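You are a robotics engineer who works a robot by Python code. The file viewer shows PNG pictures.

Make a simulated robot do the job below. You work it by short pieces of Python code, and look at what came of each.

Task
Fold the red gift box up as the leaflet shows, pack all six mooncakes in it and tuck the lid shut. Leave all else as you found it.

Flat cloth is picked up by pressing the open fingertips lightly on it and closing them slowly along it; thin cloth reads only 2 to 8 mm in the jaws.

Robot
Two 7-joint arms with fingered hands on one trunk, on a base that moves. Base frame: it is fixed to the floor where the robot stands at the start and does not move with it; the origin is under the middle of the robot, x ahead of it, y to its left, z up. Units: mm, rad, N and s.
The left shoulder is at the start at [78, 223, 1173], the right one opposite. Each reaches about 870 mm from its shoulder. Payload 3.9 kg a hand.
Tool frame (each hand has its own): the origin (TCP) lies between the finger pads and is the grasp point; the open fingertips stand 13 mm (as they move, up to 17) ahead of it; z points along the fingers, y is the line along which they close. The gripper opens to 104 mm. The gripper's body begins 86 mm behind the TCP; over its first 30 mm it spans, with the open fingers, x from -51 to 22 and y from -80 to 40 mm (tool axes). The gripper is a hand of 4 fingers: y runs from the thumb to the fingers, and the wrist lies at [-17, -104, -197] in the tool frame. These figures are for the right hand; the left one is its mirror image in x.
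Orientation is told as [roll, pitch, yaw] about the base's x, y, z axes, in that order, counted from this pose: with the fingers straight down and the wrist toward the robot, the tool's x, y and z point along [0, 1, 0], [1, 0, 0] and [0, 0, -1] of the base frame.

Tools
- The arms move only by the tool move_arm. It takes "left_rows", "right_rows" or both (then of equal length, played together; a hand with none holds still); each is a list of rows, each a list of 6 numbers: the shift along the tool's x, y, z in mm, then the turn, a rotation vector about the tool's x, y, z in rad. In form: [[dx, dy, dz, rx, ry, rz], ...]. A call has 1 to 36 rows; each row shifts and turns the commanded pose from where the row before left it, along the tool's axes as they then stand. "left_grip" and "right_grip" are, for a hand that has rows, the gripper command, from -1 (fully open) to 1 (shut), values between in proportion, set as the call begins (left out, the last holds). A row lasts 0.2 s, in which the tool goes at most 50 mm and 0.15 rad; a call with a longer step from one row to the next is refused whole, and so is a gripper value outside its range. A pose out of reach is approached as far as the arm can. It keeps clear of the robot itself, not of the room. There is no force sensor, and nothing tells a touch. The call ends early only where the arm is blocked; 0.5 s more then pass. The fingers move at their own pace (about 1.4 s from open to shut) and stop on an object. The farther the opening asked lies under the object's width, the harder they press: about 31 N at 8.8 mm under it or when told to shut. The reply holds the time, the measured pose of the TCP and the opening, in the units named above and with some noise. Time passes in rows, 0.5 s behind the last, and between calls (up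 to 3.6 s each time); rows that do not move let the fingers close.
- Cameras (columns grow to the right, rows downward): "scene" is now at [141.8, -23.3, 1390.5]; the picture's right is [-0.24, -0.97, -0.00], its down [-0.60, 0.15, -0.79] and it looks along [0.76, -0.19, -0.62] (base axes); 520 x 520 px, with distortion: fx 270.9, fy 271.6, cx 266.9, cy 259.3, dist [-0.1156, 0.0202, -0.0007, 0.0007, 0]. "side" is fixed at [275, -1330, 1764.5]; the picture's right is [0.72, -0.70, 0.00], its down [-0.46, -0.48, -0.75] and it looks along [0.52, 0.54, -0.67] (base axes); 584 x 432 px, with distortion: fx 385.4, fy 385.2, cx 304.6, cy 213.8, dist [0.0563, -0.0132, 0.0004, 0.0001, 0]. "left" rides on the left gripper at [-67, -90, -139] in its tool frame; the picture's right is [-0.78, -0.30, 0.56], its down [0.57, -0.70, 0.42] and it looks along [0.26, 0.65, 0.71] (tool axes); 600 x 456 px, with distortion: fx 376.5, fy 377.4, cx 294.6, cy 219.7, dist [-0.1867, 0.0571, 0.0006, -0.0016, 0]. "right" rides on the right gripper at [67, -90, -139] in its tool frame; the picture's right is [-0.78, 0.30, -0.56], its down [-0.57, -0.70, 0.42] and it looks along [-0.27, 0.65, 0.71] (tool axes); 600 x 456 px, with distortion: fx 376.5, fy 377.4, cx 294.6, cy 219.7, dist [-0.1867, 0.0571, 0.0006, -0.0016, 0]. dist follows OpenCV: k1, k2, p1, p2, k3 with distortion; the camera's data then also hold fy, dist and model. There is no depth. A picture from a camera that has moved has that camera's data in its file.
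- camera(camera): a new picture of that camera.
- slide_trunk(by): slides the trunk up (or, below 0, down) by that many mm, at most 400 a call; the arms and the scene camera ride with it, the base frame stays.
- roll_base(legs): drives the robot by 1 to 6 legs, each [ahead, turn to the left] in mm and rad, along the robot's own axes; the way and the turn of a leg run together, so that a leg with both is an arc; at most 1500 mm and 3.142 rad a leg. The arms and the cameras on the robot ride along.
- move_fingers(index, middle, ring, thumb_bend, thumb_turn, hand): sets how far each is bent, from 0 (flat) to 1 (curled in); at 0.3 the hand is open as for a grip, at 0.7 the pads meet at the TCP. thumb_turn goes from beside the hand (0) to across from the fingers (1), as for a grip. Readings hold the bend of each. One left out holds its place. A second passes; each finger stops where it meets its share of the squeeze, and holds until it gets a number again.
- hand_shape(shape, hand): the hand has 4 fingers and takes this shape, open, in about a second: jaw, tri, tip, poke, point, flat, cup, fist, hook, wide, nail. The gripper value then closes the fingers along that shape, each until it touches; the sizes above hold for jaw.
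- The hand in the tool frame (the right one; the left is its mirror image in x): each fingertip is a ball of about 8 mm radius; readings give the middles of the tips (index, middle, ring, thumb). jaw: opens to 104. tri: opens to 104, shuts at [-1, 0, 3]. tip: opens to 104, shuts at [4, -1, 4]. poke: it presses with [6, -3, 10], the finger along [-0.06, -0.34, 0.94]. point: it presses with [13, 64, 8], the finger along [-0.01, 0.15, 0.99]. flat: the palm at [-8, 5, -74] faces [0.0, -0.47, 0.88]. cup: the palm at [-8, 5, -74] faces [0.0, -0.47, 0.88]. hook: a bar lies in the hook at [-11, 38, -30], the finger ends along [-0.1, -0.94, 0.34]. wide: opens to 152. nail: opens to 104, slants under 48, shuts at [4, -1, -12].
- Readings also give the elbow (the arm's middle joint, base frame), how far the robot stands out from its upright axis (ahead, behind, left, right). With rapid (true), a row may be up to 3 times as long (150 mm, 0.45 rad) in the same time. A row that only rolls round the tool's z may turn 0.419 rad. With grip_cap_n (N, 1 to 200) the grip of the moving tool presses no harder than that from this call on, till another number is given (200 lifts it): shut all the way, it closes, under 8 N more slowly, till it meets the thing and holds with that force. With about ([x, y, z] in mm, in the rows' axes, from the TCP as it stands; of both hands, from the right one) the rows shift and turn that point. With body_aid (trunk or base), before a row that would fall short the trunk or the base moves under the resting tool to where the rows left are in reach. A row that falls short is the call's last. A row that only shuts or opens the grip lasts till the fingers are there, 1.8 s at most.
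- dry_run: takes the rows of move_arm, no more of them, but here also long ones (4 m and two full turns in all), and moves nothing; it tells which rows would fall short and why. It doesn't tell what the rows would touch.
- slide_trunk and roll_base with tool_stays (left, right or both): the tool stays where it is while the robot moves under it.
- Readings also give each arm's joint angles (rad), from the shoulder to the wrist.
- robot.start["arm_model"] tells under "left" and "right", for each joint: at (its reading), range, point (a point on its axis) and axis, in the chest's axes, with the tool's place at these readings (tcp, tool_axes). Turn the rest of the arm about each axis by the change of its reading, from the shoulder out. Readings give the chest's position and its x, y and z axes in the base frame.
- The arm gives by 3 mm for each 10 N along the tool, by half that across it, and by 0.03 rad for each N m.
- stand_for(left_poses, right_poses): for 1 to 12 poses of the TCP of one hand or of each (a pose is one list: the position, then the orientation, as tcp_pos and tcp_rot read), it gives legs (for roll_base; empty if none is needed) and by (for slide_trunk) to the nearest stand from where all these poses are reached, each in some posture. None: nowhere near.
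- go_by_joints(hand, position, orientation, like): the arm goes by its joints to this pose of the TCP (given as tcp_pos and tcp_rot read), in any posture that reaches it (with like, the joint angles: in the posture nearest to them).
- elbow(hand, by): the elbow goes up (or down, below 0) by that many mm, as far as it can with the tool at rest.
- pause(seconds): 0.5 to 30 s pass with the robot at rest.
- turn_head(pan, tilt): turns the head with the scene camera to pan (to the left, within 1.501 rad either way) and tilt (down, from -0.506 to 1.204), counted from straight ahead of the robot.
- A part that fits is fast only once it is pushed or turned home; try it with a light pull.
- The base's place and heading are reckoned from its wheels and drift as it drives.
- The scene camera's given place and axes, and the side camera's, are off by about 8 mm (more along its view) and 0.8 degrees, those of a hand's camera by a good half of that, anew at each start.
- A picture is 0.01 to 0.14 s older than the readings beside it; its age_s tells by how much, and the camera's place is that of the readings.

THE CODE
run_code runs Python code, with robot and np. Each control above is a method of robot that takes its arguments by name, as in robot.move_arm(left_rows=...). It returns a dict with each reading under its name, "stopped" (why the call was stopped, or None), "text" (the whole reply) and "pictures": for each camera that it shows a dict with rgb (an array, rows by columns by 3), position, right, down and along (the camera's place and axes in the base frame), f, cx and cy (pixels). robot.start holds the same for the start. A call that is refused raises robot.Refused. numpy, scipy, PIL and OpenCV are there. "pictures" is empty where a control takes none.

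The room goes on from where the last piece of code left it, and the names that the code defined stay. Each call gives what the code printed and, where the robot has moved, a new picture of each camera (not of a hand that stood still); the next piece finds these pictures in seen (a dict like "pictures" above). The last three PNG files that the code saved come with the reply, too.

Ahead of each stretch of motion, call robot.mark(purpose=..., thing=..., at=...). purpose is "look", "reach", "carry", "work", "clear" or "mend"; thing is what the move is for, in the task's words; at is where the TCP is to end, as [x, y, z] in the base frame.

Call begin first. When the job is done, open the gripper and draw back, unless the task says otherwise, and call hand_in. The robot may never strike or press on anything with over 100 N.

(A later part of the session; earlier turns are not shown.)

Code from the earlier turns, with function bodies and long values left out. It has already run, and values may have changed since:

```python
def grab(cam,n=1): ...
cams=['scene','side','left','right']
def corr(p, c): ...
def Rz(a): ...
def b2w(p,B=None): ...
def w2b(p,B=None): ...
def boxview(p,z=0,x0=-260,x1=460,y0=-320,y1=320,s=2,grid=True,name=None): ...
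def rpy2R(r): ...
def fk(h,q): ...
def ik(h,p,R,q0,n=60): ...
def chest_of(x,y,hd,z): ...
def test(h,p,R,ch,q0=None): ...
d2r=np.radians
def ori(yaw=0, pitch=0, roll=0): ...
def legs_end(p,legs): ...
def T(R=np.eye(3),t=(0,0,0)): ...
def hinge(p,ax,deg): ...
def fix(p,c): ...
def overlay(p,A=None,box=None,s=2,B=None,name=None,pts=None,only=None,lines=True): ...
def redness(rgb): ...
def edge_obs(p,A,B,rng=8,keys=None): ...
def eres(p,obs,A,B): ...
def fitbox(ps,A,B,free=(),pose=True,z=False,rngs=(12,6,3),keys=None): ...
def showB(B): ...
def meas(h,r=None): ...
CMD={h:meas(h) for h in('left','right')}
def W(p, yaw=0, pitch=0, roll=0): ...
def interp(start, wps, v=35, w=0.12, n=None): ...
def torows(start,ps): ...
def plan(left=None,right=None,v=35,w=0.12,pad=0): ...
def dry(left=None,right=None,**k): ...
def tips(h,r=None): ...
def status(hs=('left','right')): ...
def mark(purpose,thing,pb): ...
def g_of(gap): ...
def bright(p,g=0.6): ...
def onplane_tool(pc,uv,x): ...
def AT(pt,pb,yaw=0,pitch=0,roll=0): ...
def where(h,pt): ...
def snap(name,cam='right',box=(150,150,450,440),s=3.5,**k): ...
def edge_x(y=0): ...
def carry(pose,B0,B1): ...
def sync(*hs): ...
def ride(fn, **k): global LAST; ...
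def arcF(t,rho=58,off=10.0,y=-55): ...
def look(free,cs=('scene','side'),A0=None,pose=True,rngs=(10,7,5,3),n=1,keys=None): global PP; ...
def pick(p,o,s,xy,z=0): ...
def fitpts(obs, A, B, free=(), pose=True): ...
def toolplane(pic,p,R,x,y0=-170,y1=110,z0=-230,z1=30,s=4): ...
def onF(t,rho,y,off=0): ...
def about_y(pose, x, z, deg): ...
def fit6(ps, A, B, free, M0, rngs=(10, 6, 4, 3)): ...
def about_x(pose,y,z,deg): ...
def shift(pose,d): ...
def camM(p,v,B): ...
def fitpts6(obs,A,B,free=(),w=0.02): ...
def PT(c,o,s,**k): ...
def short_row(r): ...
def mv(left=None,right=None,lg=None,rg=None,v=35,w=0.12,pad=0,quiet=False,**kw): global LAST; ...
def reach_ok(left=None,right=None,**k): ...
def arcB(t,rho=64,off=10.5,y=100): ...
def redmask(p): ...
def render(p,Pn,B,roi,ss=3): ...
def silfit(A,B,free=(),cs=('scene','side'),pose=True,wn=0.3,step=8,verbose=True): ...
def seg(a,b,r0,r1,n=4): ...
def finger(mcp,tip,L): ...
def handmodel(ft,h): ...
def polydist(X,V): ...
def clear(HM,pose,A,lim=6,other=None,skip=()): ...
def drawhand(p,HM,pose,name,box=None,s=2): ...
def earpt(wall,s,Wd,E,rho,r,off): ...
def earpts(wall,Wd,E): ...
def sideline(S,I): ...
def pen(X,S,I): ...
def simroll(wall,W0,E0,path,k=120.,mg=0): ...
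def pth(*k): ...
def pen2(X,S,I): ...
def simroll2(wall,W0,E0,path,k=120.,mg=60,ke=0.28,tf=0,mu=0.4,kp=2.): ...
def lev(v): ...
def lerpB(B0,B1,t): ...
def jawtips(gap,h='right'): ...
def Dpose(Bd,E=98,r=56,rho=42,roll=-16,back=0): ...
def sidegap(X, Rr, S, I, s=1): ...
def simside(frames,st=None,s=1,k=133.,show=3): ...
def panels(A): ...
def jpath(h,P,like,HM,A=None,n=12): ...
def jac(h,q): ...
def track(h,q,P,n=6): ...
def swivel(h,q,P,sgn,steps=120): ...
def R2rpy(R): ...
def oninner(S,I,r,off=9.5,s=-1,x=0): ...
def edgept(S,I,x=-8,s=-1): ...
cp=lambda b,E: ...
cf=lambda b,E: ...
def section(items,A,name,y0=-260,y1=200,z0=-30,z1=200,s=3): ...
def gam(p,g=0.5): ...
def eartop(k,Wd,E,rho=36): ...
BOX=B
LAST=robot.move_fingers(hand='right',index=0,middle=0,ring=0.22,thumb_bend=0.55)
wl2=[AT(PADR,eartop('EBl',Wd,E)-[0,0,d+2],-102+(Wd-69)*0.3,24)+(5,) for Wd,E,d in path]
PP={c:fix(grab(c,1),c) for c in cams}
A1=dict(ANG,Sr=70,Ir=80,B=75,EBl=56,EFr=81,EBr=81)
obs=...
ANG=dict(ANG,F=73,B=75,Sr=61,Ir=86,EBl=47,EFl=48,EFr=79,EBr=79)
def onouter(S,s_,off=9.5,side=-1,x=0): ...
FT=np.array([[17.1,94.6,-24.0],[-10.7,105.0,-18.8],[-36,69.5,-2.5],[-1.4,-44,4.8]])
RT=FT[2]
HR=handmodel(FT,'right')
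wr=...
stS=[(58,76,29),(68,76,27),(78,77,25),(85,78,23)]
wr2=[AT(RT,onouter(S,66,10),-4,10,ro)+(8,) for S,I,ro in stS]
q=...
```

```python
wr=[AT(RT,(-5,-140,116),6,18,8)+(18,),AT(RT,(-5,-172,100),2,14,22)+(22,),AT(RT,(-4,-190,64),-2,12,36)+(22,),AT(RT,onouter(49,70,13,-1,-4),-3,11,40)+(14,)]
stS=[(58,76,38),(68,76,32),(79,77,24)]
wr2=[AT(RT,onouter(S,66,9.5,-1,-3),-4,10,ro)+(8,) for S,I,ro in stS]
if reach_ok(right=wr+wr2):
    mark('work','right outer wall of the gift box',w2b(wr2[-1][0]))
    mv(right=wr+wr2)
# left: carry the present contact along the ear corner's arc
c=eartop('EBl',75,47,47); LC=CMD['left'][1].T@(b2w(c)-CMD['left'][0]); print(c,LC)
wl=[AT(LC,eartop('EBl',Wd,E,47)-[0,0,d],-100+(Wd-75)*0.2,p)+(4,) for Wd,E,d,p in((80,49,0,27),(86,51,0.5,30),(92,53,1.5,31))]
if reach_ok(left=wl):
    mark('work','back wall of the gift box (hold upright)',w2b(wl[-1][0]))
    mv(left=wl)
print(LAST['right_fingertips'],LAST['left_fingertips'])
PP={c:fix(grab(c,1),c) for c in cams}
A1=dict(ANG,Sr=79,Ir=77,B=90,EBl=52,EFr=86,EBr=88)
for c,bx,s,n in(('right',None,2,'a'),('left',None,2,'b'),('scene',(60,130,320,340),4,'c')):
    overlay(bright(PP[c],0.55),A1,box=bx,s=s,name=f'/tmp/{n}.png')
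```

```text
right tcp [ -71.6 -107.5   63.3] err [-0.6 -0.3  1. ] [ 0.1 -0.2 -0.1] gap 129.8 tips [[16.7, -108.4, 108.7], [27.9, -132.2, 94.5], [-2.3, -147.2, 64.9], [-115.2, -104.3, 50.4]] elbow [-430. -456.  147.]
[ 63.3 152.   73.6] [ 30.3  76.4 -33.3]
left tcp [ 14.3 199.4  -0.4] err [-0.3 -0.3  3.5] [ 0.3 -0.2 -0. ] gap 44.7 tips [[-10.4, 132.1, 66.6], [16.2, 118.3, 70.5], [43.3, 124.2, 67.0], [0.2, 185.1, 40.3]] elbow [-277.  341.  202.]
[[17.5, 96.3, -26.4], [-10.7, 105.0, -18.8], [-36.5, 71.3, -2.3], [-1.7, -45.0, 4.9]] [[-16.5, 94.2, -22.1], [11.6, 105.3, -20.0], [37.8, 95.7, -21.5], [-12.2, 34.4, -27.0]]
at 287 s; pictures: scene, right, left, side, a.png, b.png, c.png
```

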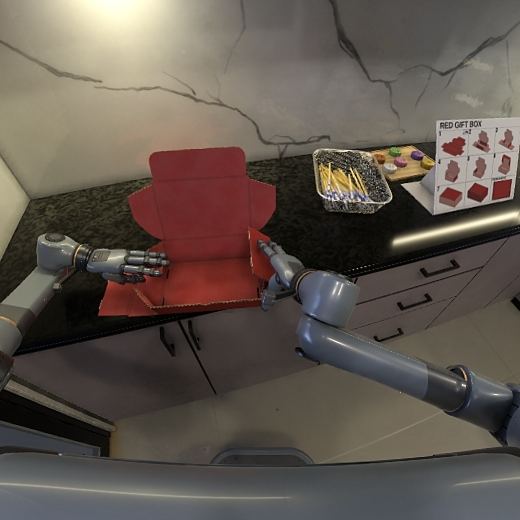

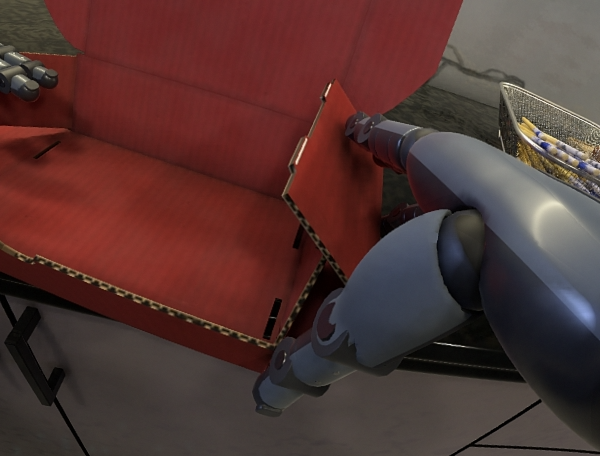

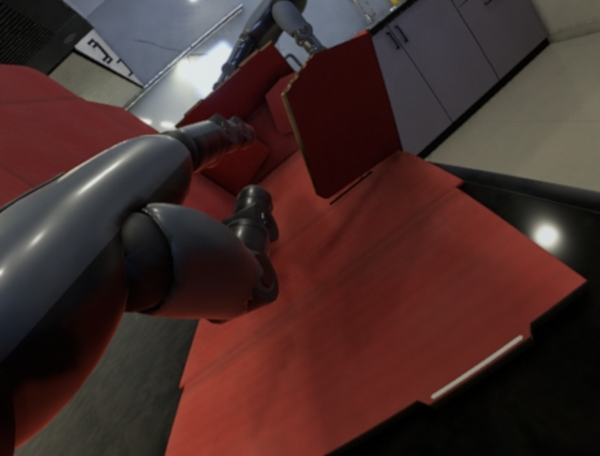

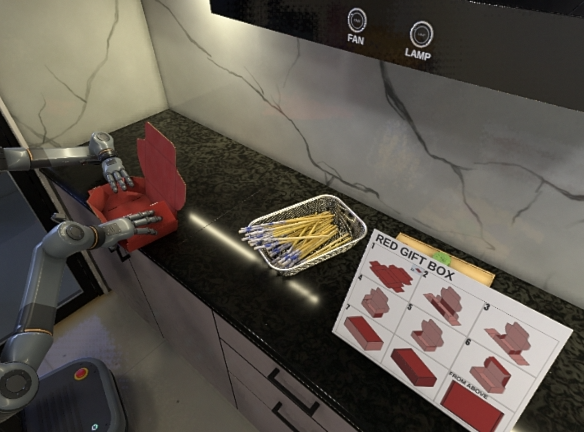

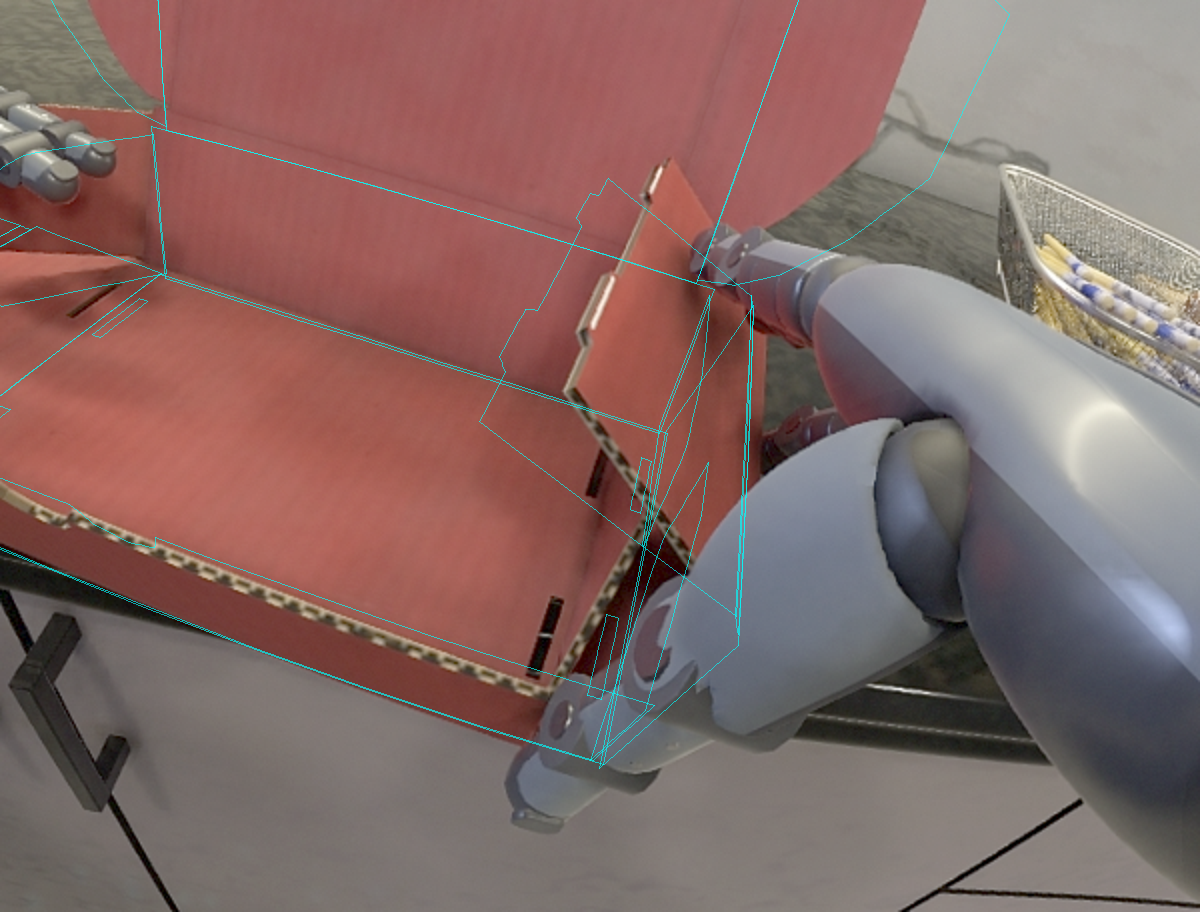

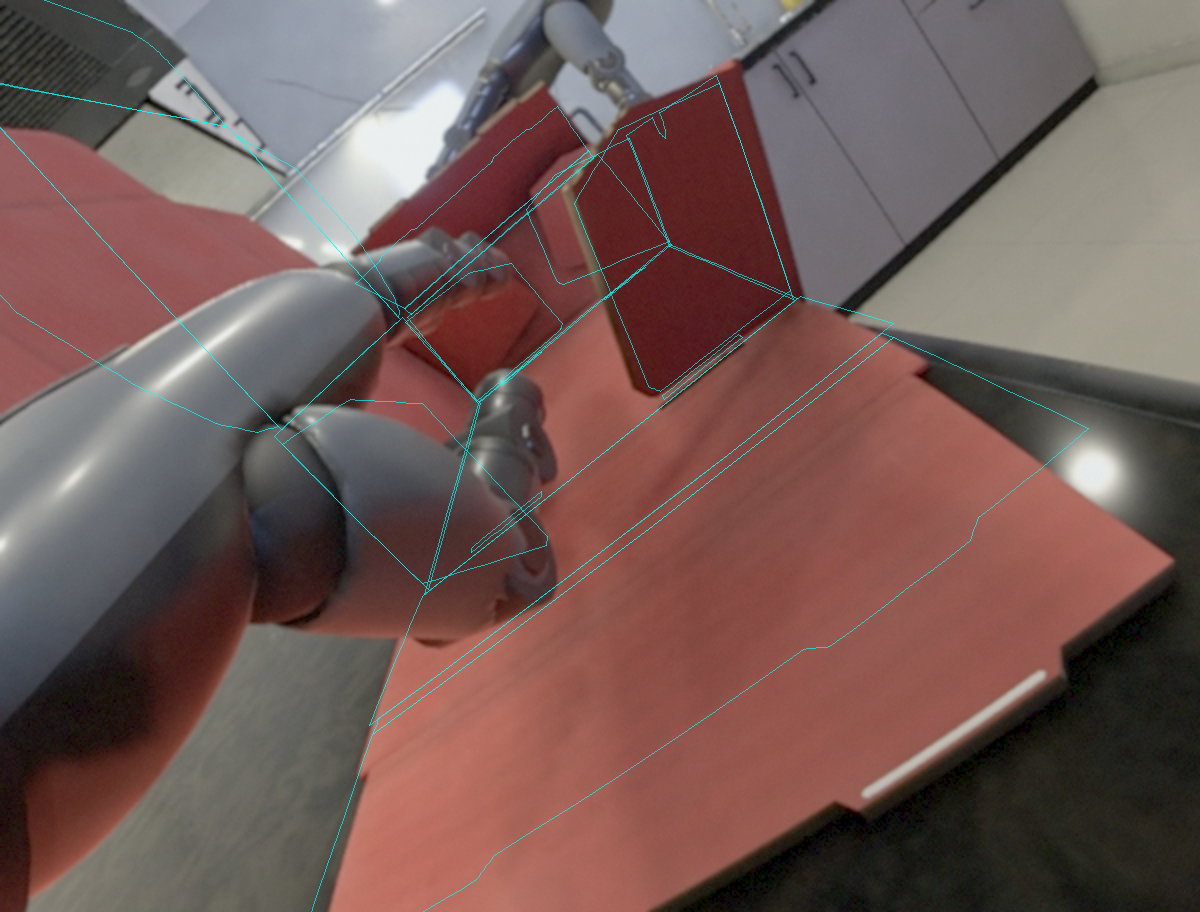

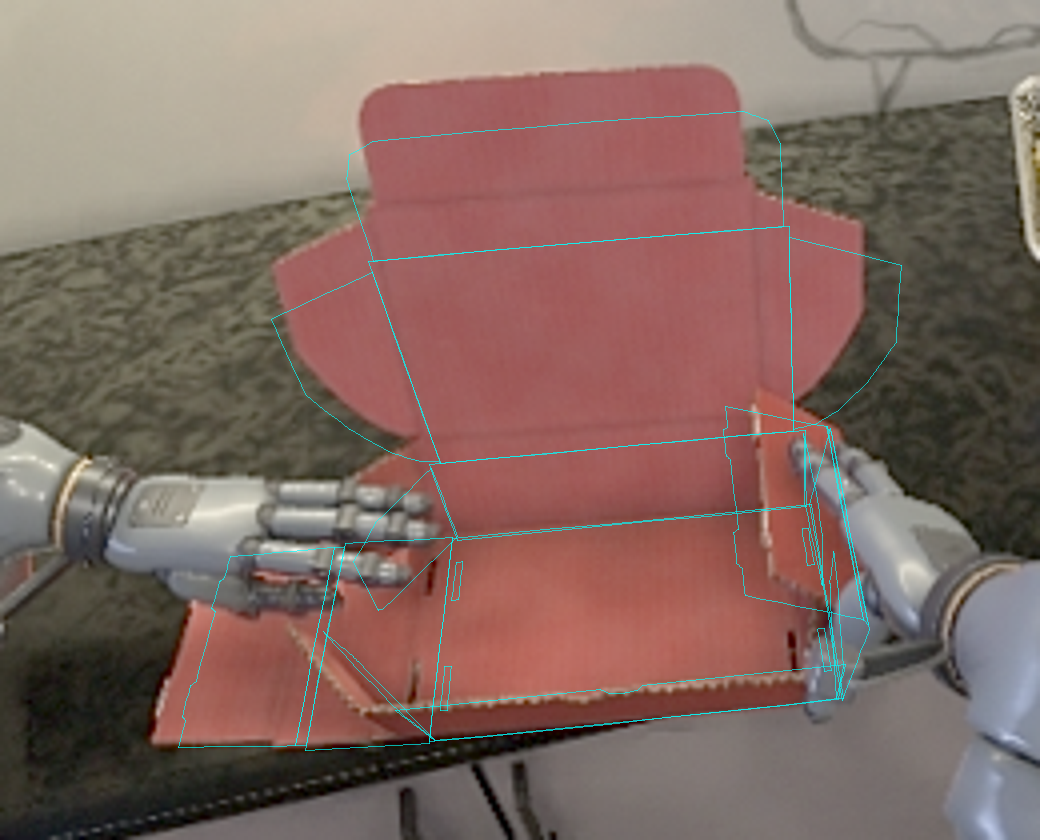

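```python
PP={c:fix(grab(c,2),c) for c in cams}
B0=dict(c=BOX['c']+np.array([0,22,0]),th=BOX['th'])
A,B=silfit(dict(ANG,B=74,Sr=62,Ir=76,EBl=38),B0,['B','Sr','Ir'],step=3)
for c,bx,s,n in(('right',None,2,'a'),('side',(70,110,210,270),6,'b'),('scene',(60,130,320,340),4,'c')):
    overlay(bright(PP[c],0.55),A,box=bx,s=s,B=B,name=f'/tmp/{n}.png')
```

```text
{'F': 73.0, 'B': 75.9, 'L': 0.0, 'EBl': 38.0, 'EBr': 79.0, 'EFl': 48.0, 'EFr': 79.0, 'TR': 0.0, 'Sl': 4.0, 'Il': 0.0, 'Sr': 66.1, 'Ir': 76.6} ([556.5, -234.2, 862.0], -3.27) cost 1237
at 287 s; pictures: a.png, b.png, c.png
```

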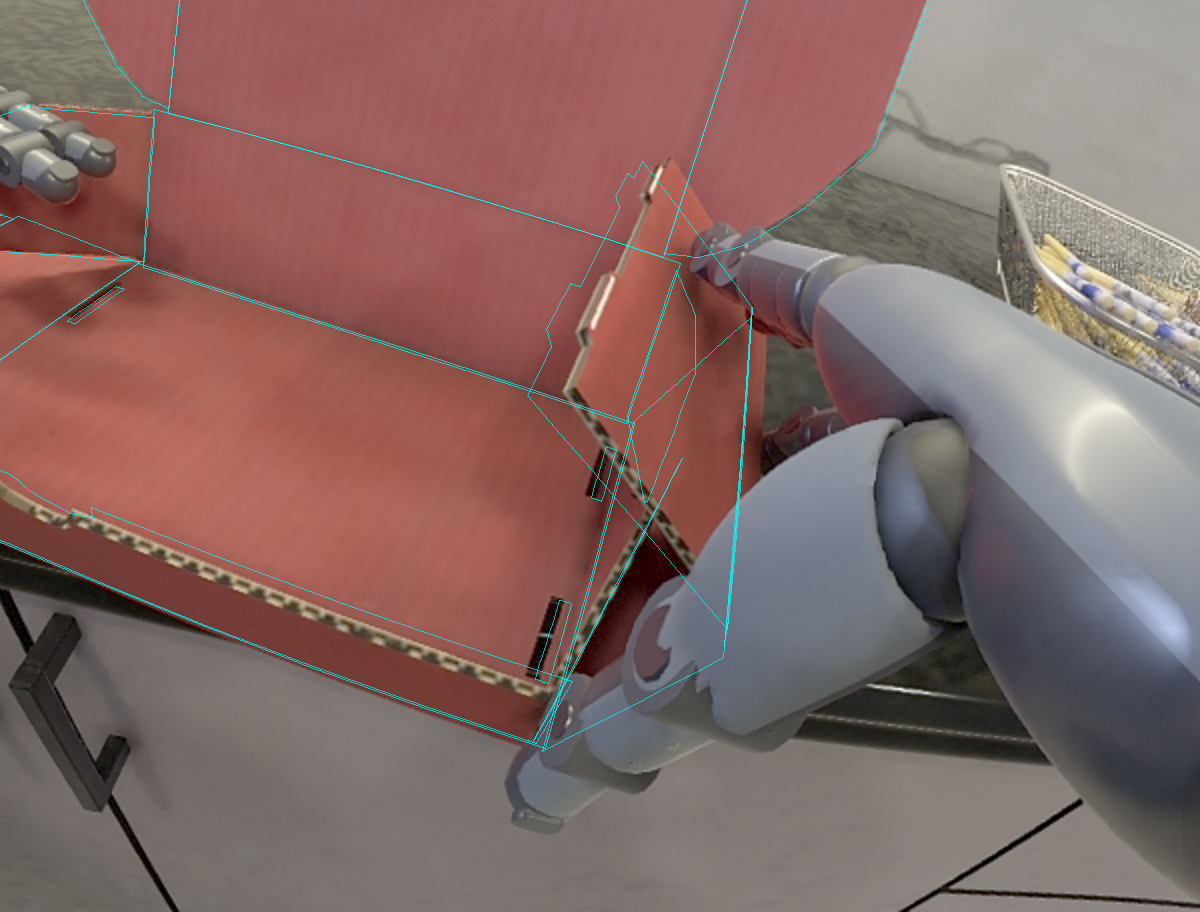

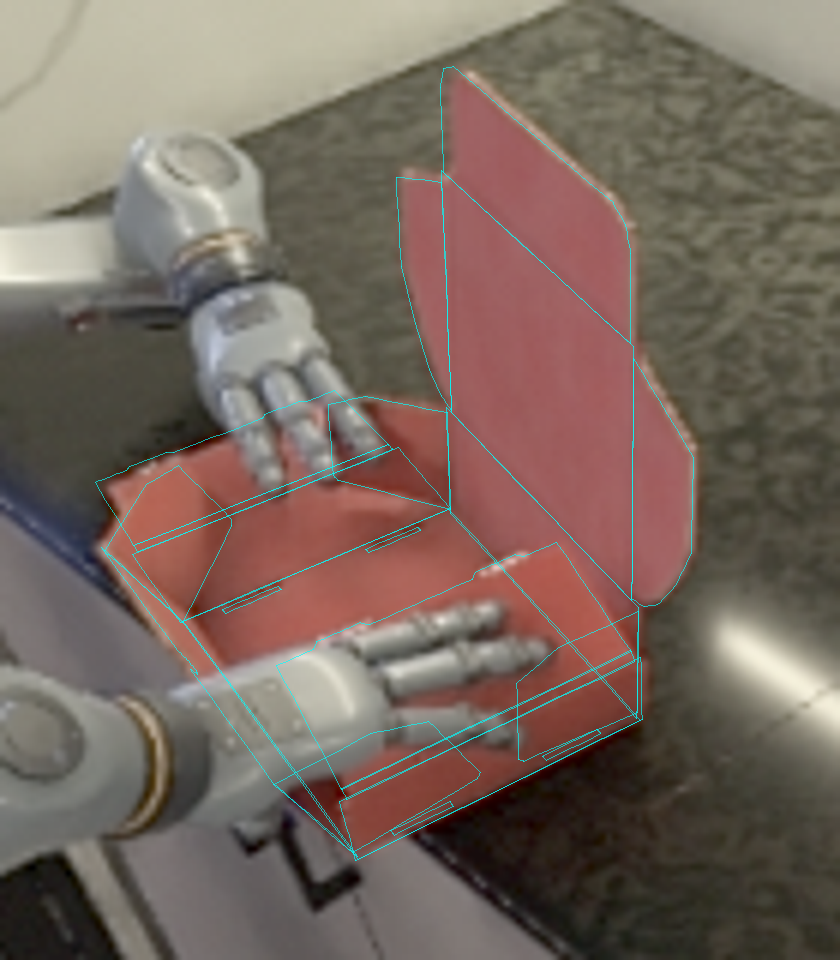

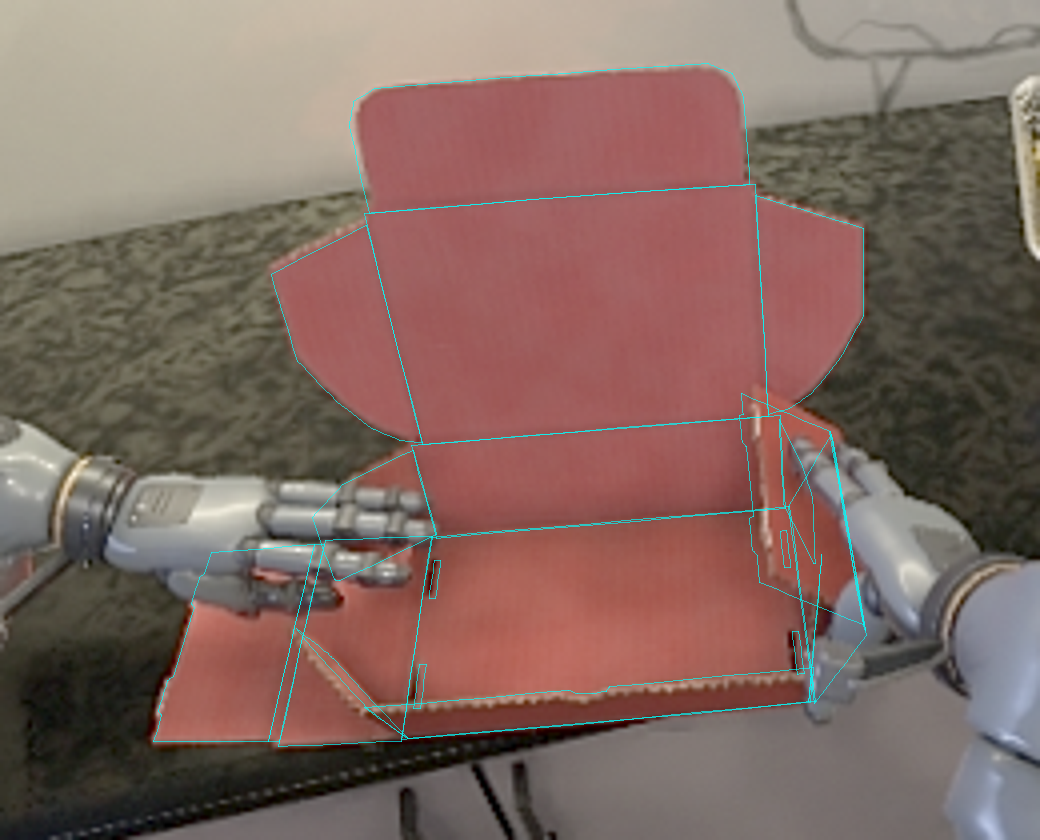

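```python
BOX=B; ANG=dict(A,Sr=62,Ir=73,F=72)
def Lpose(Bd,E,r=55,rho=42,roll=20,back=0,pitch=0):
    p=earpt('B',1,90,E,rho,r,0); P=AT([0,0,3],p,-(180-E),pitch,roll); P=(P[0]-back*P[1][:,2],P[1])
    return about_y(P,79.5,-0.8,90-Bd)
HLo=handmodel(jawtips(70,'left'),'left'); HLs=handmodel(jawtips(3,'left'),'left')
for roll in(15,22,28):
    print(roll,'open',clear(HLo,Lpose(69,62,roll=roll),dict(ANG,B=69,EBl=43),lim=8))
    print(roll,'above',clear(HLo,Lpose(69,62,roll=roll,back=50),dict(ANG,B=69,EBl=43),lim=8))
    print(roll,'shut',clear(HLs,Lpose(69,62,roll=roll),dict(ANG,B=69,EBl=62),lim=8,skip=('EBl',)))
    print(roll,'end',clear(HLs,Lpose(90,85,roll=roll),dict(ANG,B=90,EBl=85),lim=8,skip=('EBl',)))
    print(roll,'end F90',clear(HLs,Lpose(90,85,roll=roll),dict(ANG,F=90,B=90,EBl=85),lim=8,skip=('EBl',)))
status(['left'])
```

```text
15 open 
15 above 
15 shut 
15 end 
15 end F90 
22 open 
22 above 
22 shut 
22 end 
22 end F90 
28 open 
28 above 
28 shut 
28 end 
28 end F90 
left tcp [ 10.2 183.5  -0.4] err [-0.3 -0.3  3.5] [ 0.3 -0.2 -0. ] gap 44.7 tips [[-13.6, 115.8, 66.6], [13.3, 102.4, 70.5], [40.3, 108.7, 67.0], [-3.7, 169.0, 40.3]] elbow [-283.  321.  202.]
at 287 s; pictures: none, as the robot has not moved
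```

```python
wl=[shift(CMD['left'],(0,0,45))+(23,),W((25,172,100),-104,15,2),Lpose(69,62,roll=16,back=58)]
if reach_ok(left=wl):
    mark('reach','back-left ear of the gift box',w2b(wl[-1][0]))
    mv(left=wl,lg=g_of(70),w=0.13)
print(LAST['left_fingertips'])
PP={c:fix(grab(c,2),c) for c in cams}
A,B=silfit(dict(ANG,B=70),BOX,['B'],step=2)
for c,bx,s,n in(('right',None,2,'a'),('left',None,2,'b'),('scene',(60,130,320,340),4,'c')):
    overlay(bright(PP[c],0.55),dict(A,EBl=43),box=bx,s=s,B=B,name=f'/tmp/{n}.png')
```

```text
left tcp [ 55.3 152.7 119.5] err [-1.  -1.6  3.6] [-0.1  0.1 -0.1] gap 69.6 tips [[27.1, 119.6, 123.9], [46.2, 109.8, 122.2], [66.2, 100.0, 125.5], [75.0, 190.9, 108.7]] elbow [-203.  294.  289.]
[[-10.3, 42.4, 3.4], [11.2, 42.3, 4.1], [33.3, 42.7, -0.3], [0.7, -44.2, 3.3]]
{'F': 72.0, 'B': 68.1, 'L': 0.0, 'EBl': 38.0, 'EBr': 79.0, 'EFl': 48.0, 'EFr': 79.0, 'TR': 0.0, 'Sl': 4.0, 'Il': 0.0, 'Sr': 62.0, 'Ir': 73.0} ([556.1, -229.1, 862.0], -4.55) cost 1128
at 289 s; pictures: scene, left, side, a.png, b.png, c.png
```

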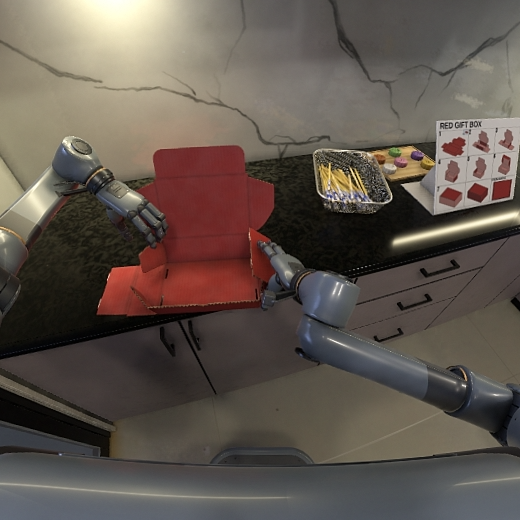

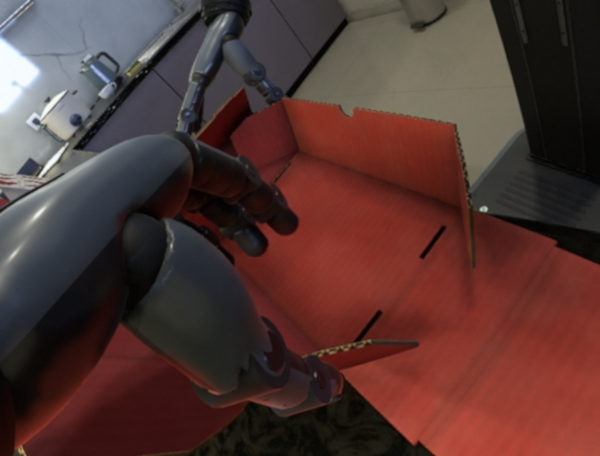

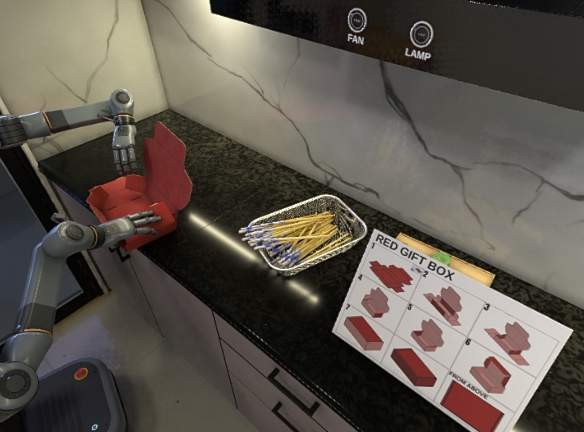

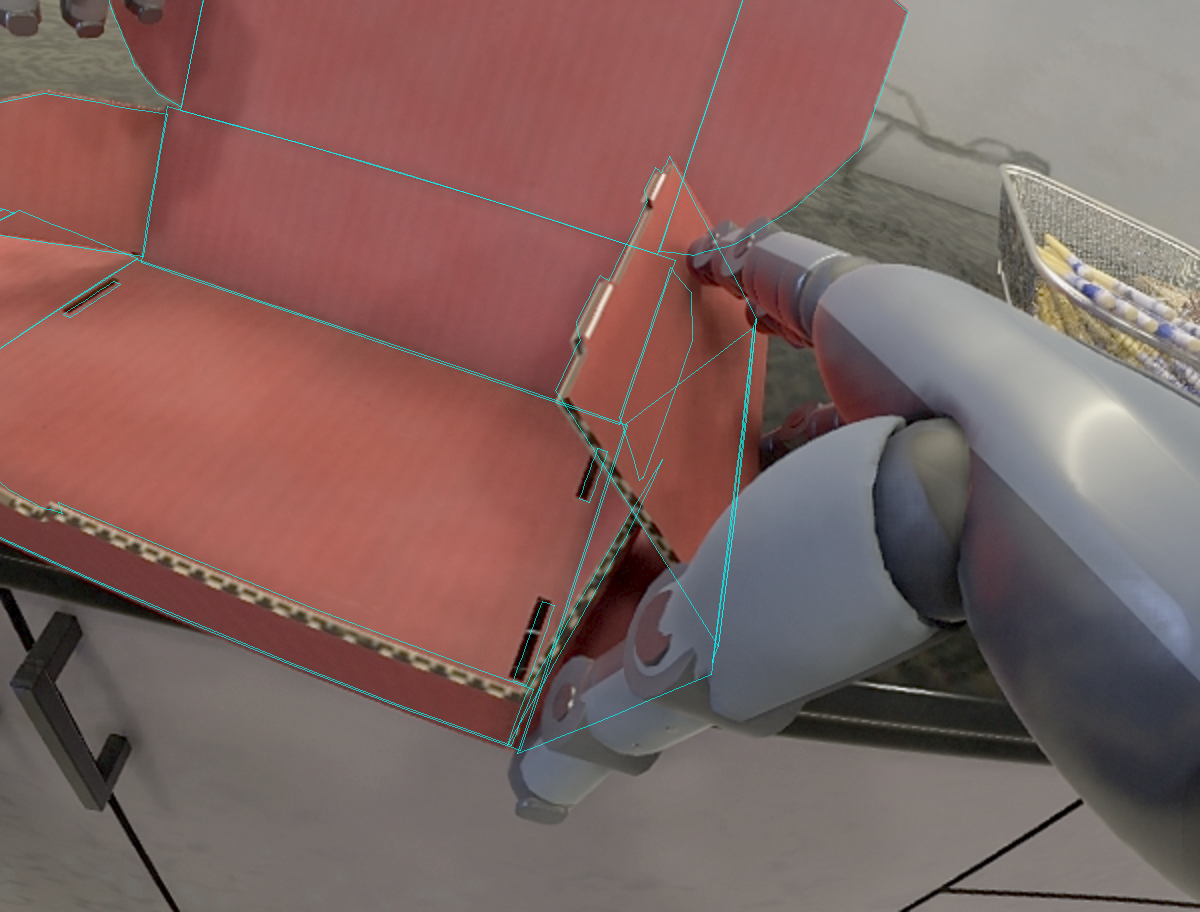

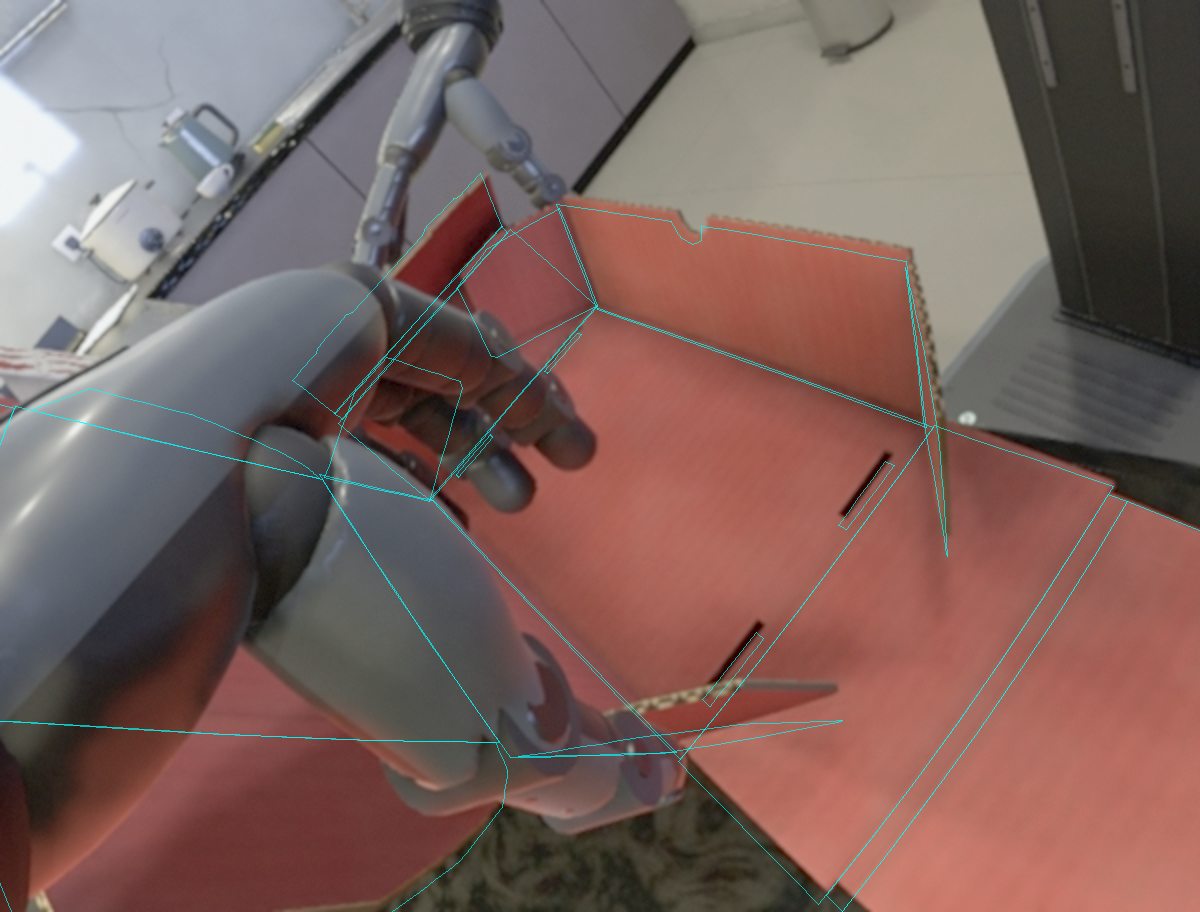

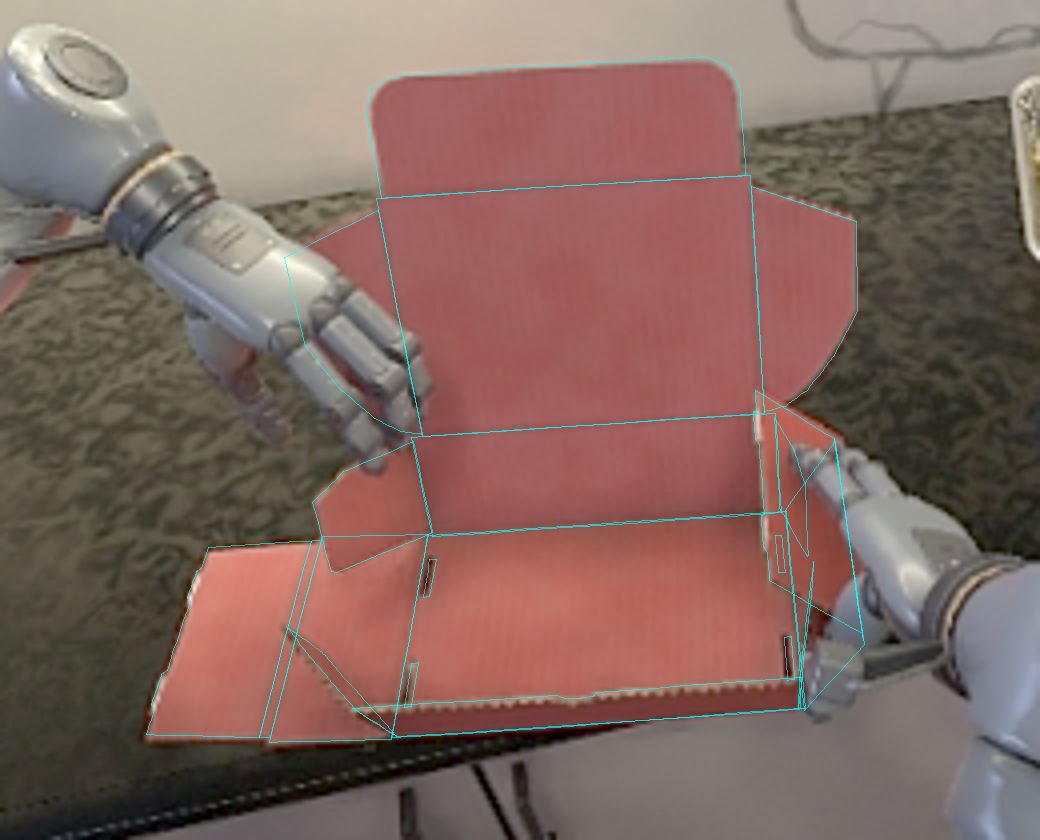

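```python
BOX=B; ANG=dict(A,EBl=47)
bi=(0.5,-1,-3)
P1=shift(Lpose(68.5,61,roll=16),bi)
mv(left=[P1+(20,)],quiet=True)
mv(left=[P1],lg=1)
print(LAST['left_fingertips'])
wl=[shift(Lpose(Bd,E,roll=16),(0.5,-1,z))+(8,) for Bd,E,z in((76,68,-3),(83,76,-3.5),(90.5,84,-4))]
if reach_ok(left=wl,w=0.08):
    mark('work','back wall of the gift box (hold upright)',w2b(wl[-1][0]))
    mv(left=wl,w=0.08)
PP={c:fix(grab(c,2),c) for c in cams}
A,B=silfit(dict(ANG,B=89,EBl=84),BOX,['B'],step=2)
for c,bx,s,n in(('right',None,2,'a'),('left',None,2,'b'),('scene',(60,130,320,340),4,'c')):
    overlay(bright(PP[c],0.55),A,box=bx,s=s,B=B,name=f'/tmp/{n}.png')
```

```text
left tcp [ 49.2 145.5  57.9] err [-1.8 -1.1  2. ] [ 0.2 -0.1 -0.3] gap 0.3 tips [[41.3, 145.4, 55.7], [57.6, 137.9, 55.4], [74.5, 129.6, 56.7], [53.4, 153.7, 54.4]] elbow [-204.  264.  267.]
[[-6.8, 3.4, 3.2], [11.1, 2.4, 2.4], [29.8, 2.2, 0.0], [0.0, -9.6, 1.9]]
left tcp [ 24.6 122.9  41.8] err [ 0.5 -2.5  2.2] [ 0.1 -0.3  0.2] gap 0.3 tips [[18.7, 120.1, 36.8], [35.7, 119.2, 40.8], [52.3, 118.7, 49.7], [26.1, 132.4, 40.0]] elbow [-320.  366.  248.]
{'F': 72.0, 'B': 91.9, 'L': 0.0, 'EBl': 84.0, 'EBr': 79.0, 'EFl': 48.0, 'EFr': 79.0, 'TR': 0.0, 'Sl': 4.0, 'Il': 0.0, 'Sr': 62.0, 'Ir': 73.0} ([558.3, -225.0, 862.0], -4.61) cost 1199
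at 296 s; pictures: scene, left, side, a.png, b.png, c.png
```

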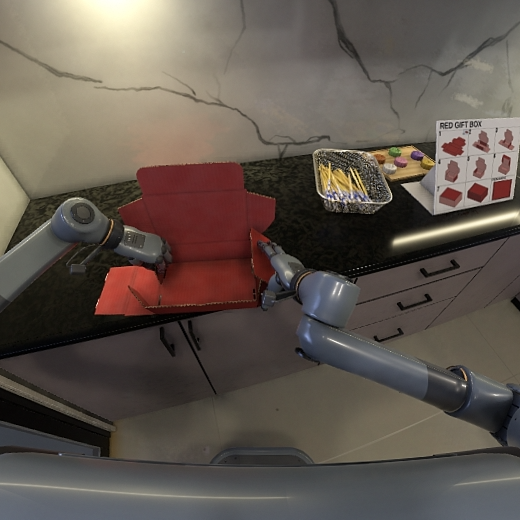

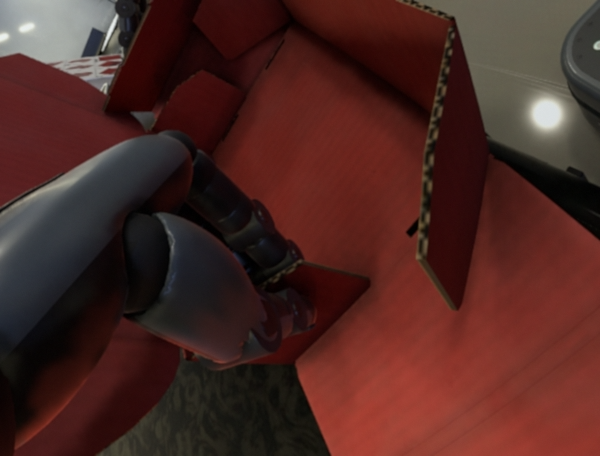

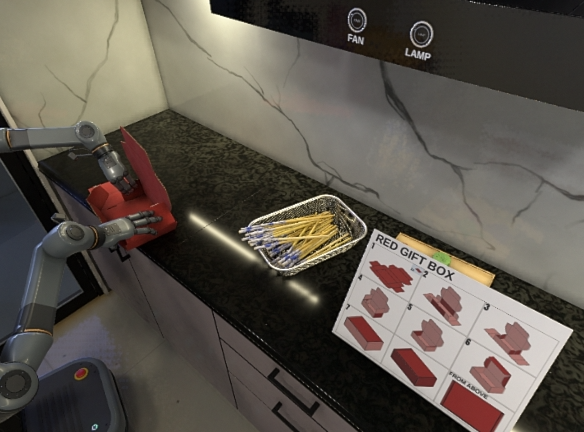

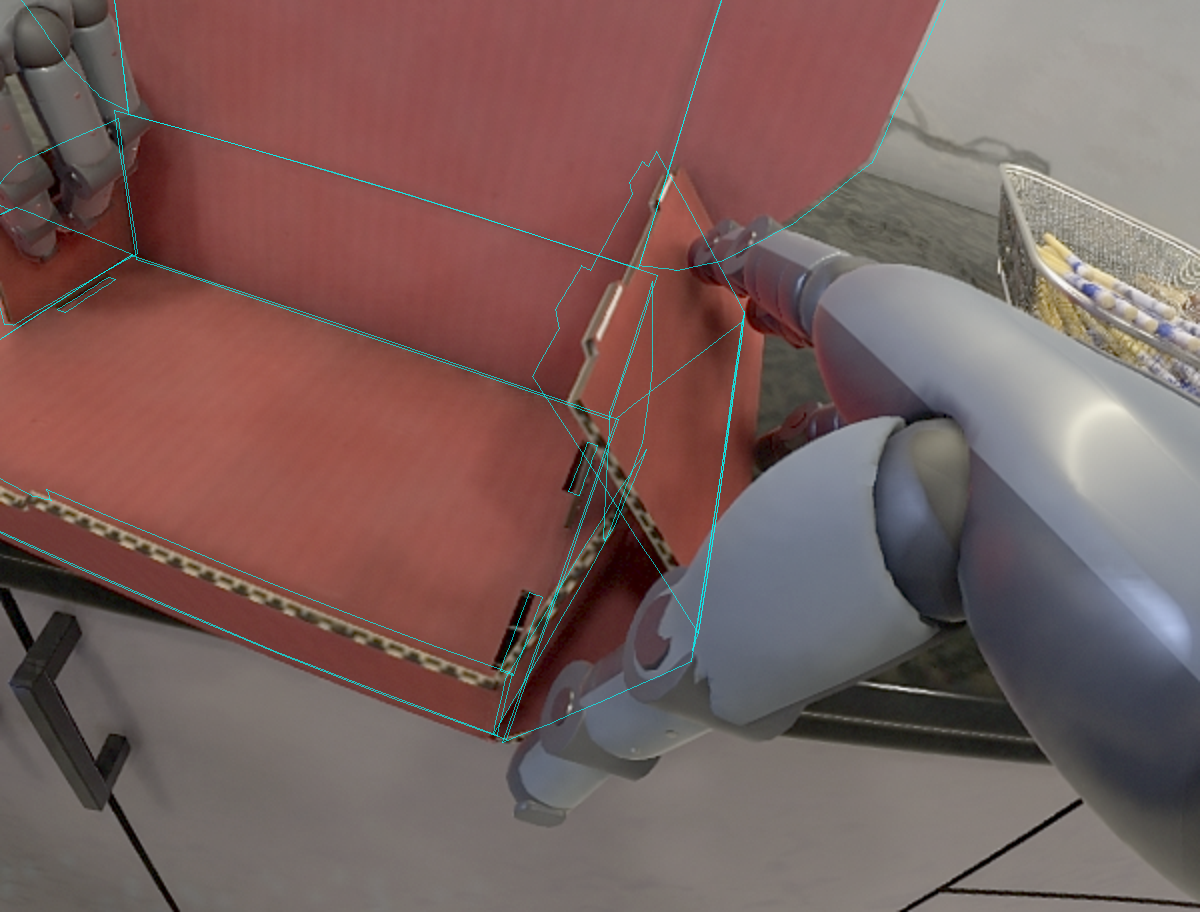

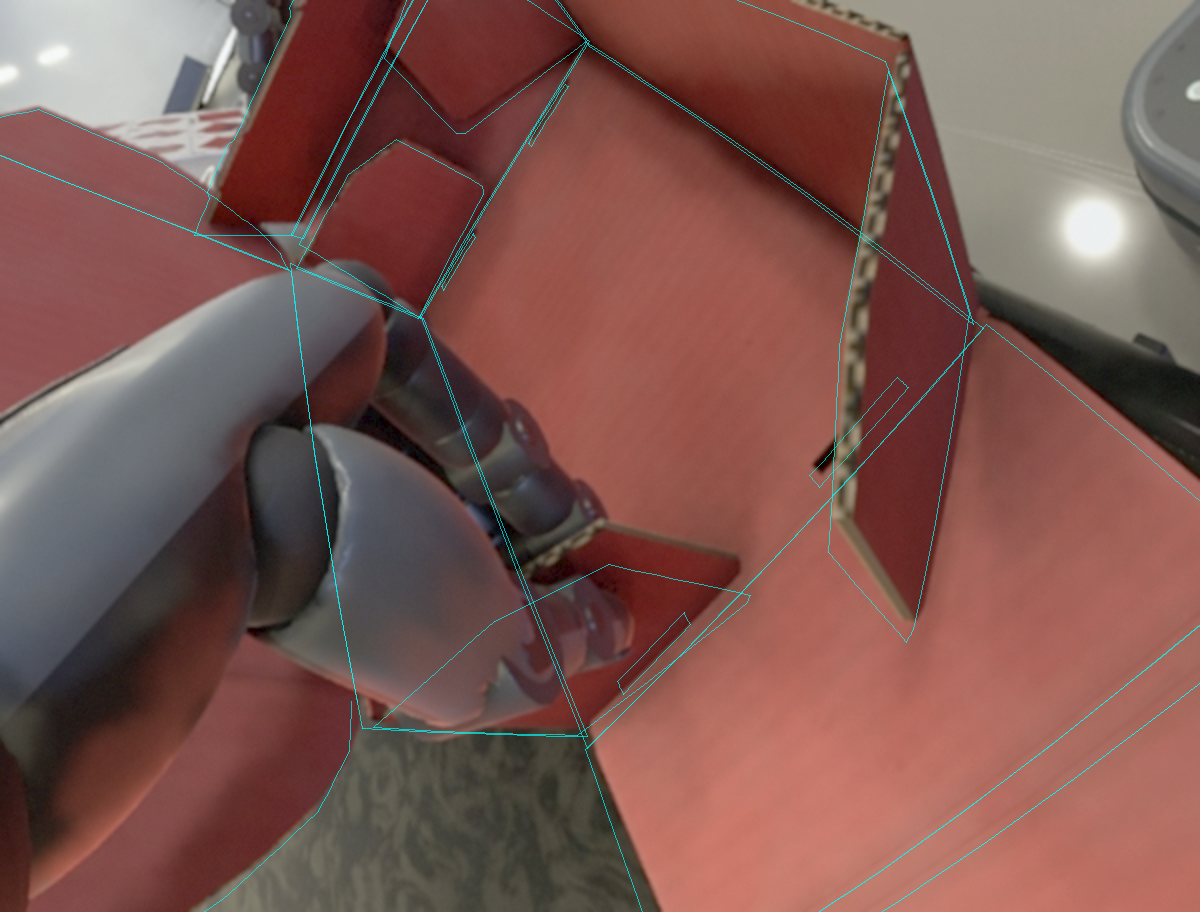

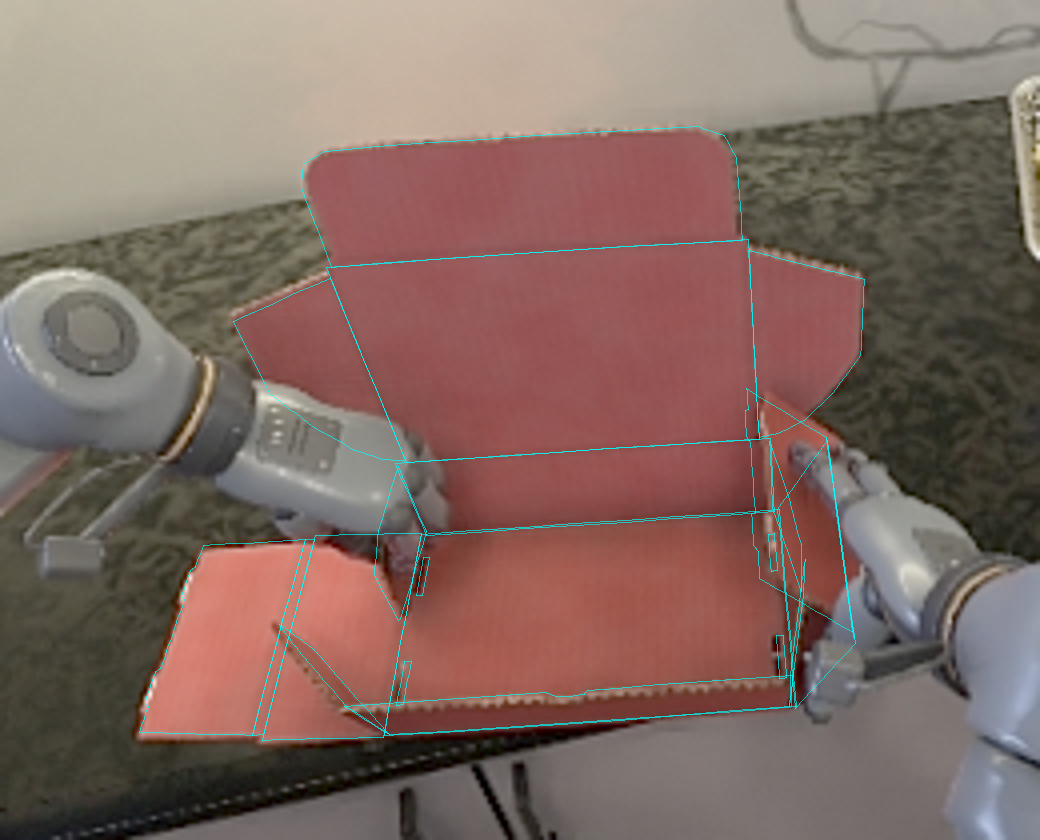

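```python
B1=B; dB=w2b(B1['c']); print(dB)
wl=[about_y(CMD['left'],79.5+dB[0],-0.8,2.0)+(1,)]
BOX=B1; ANG=dict(A,B=90,F=70,Sr=56,Ir=72,EBl=88,EBr=87)
status(['right'])
stS=[(60,74,34),(70,76,29),(82,77,20)]
wr2=[AT(RT,onouter(S,66,9.5,-1,-3),-4,10,ro)+(8,) for S,I,ro in stS]
for P,(S,I,ro) in zip(wr2,stS): print(w2b(P[0]+FT@P[1].T).round().tolist(),clear(HR,P,dict(ANG,Sr=S,Ir=I),lim=5))
if reach_ok(left=wl,right=wr2):
    mark('work','right outer wall and front wall of the gift box',w2b(wr2[-1][0]))
    mv(left=wl,right=wr2)
    LAST=robot.move_fingers(hand='right',thumb_bend=0.68)
status(['right']); print(LAST['right_fingertips'])
PP={c:fix(grab(c,2),c) for c in cams}
A1=dict(ANG,Sr=82,Ir=76,F=88,EFr=88)
for c,bx,s,n in(('right',None,2,'a'),('left',None,2,'b'),('scene',(60,130,320,340),4,'c')):
    overlay(bright(PP[c],0.55),A1,box=bx,s=s,name=f'/tmp/{n}.png')
```

```text
[1.9 4.3 0. ]
right tcp [ -70.7 -136.3   61.9] err [-1.6 -1.  -0.4] [ 0.1 -0.2 -0. ] gap 130.6 tips [[19.7, -134.6, 109.7], [29.7, -157.1, 93.1], [-0.0, -173.3, 63.4], [-112.6, -132.7, 49.2]] elbow [-416. -498.  148.]
[[16.0, -134.0, 103.0], [28.0, -155.0, 85.0], [-3.0, -165.0, 52.0], [-115.0, -125.0, 45.0]] indextip/Ir -3, middletip/Ir -0, ringtip/Rr 1, ringtip/Sr 1, ring/Sr 3, ring/Rr 3, ring/Ir 4, ringtip/Ir 4
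[[16.0, -121.0, 106.0], [28.0, -143.0, 90.0], [-3.0, -156.0, 58.0], [-114.0, -114.0, 48.0]] ringtip/Sr 1, ringtip/Rr 1, middletip/Ir 3, indextip/Ir 3, thumb/F 4, thumbtip/F 4, ring/Sr 4, ring/Rr 4, thumbtip/EFr 4, thumb/EFr 4
[[18.0, -101.0, 105.0], [29.0, -127.0, 93.0], [-3.0, -143.0, 63.0], [-113.0, -100.0, 48.0]] ringtip/Sr 1, ringtip/Rr 2, thumb/F 2, thumbtip/F 2, ring/Sr 5, middletip/Ir 5, ring/Rr 5
left tcp [ 24.3 121.2  42.7] err [0.8 0.  1.1] [ 0.  -0.1  0.5] gap 0.3 tips [[18.4, 119.0, 37.8], [36.1, 118.8, 42.0], [51.8, 119.7, 51.9], [24.9, 131.1, 40.5]] elbow [-316.  361.  249.]
right tcp [ -73.3 -104.9   63.5] err [-2.8 -1.8  2.5] [ 0.2 -0.1  0.2] gap 136.0 tips [[15.1, -103.8, 107.4], [26.3, -128.2, 95.6], [-1.3, -145.1, 68.8], [-124.1, -104.4, 50.3]] elbow [-389. -462.  132.]
right tcp [ -73.5 -104.6   63.3] err [-2.9 -1.5  2.3] [0.  0.1 0.3] gap 137.6 tips [[16.5, -103.3, 109.3], [26.3, -127.6, 95.1], [-5.3, -143.4, 66.2], [-125.3, -104.2, 51.0]] elbow [-391. -460.  130.]
[[16.9, 96.2, -25.7], [-10.7, 105.0, -18.8], [-35.4, 70.0, -3.1], [-3.9, -53.1, 2.1]]
at 299 s; pictures: scene, right, side, a.png, b.png, c.png
```

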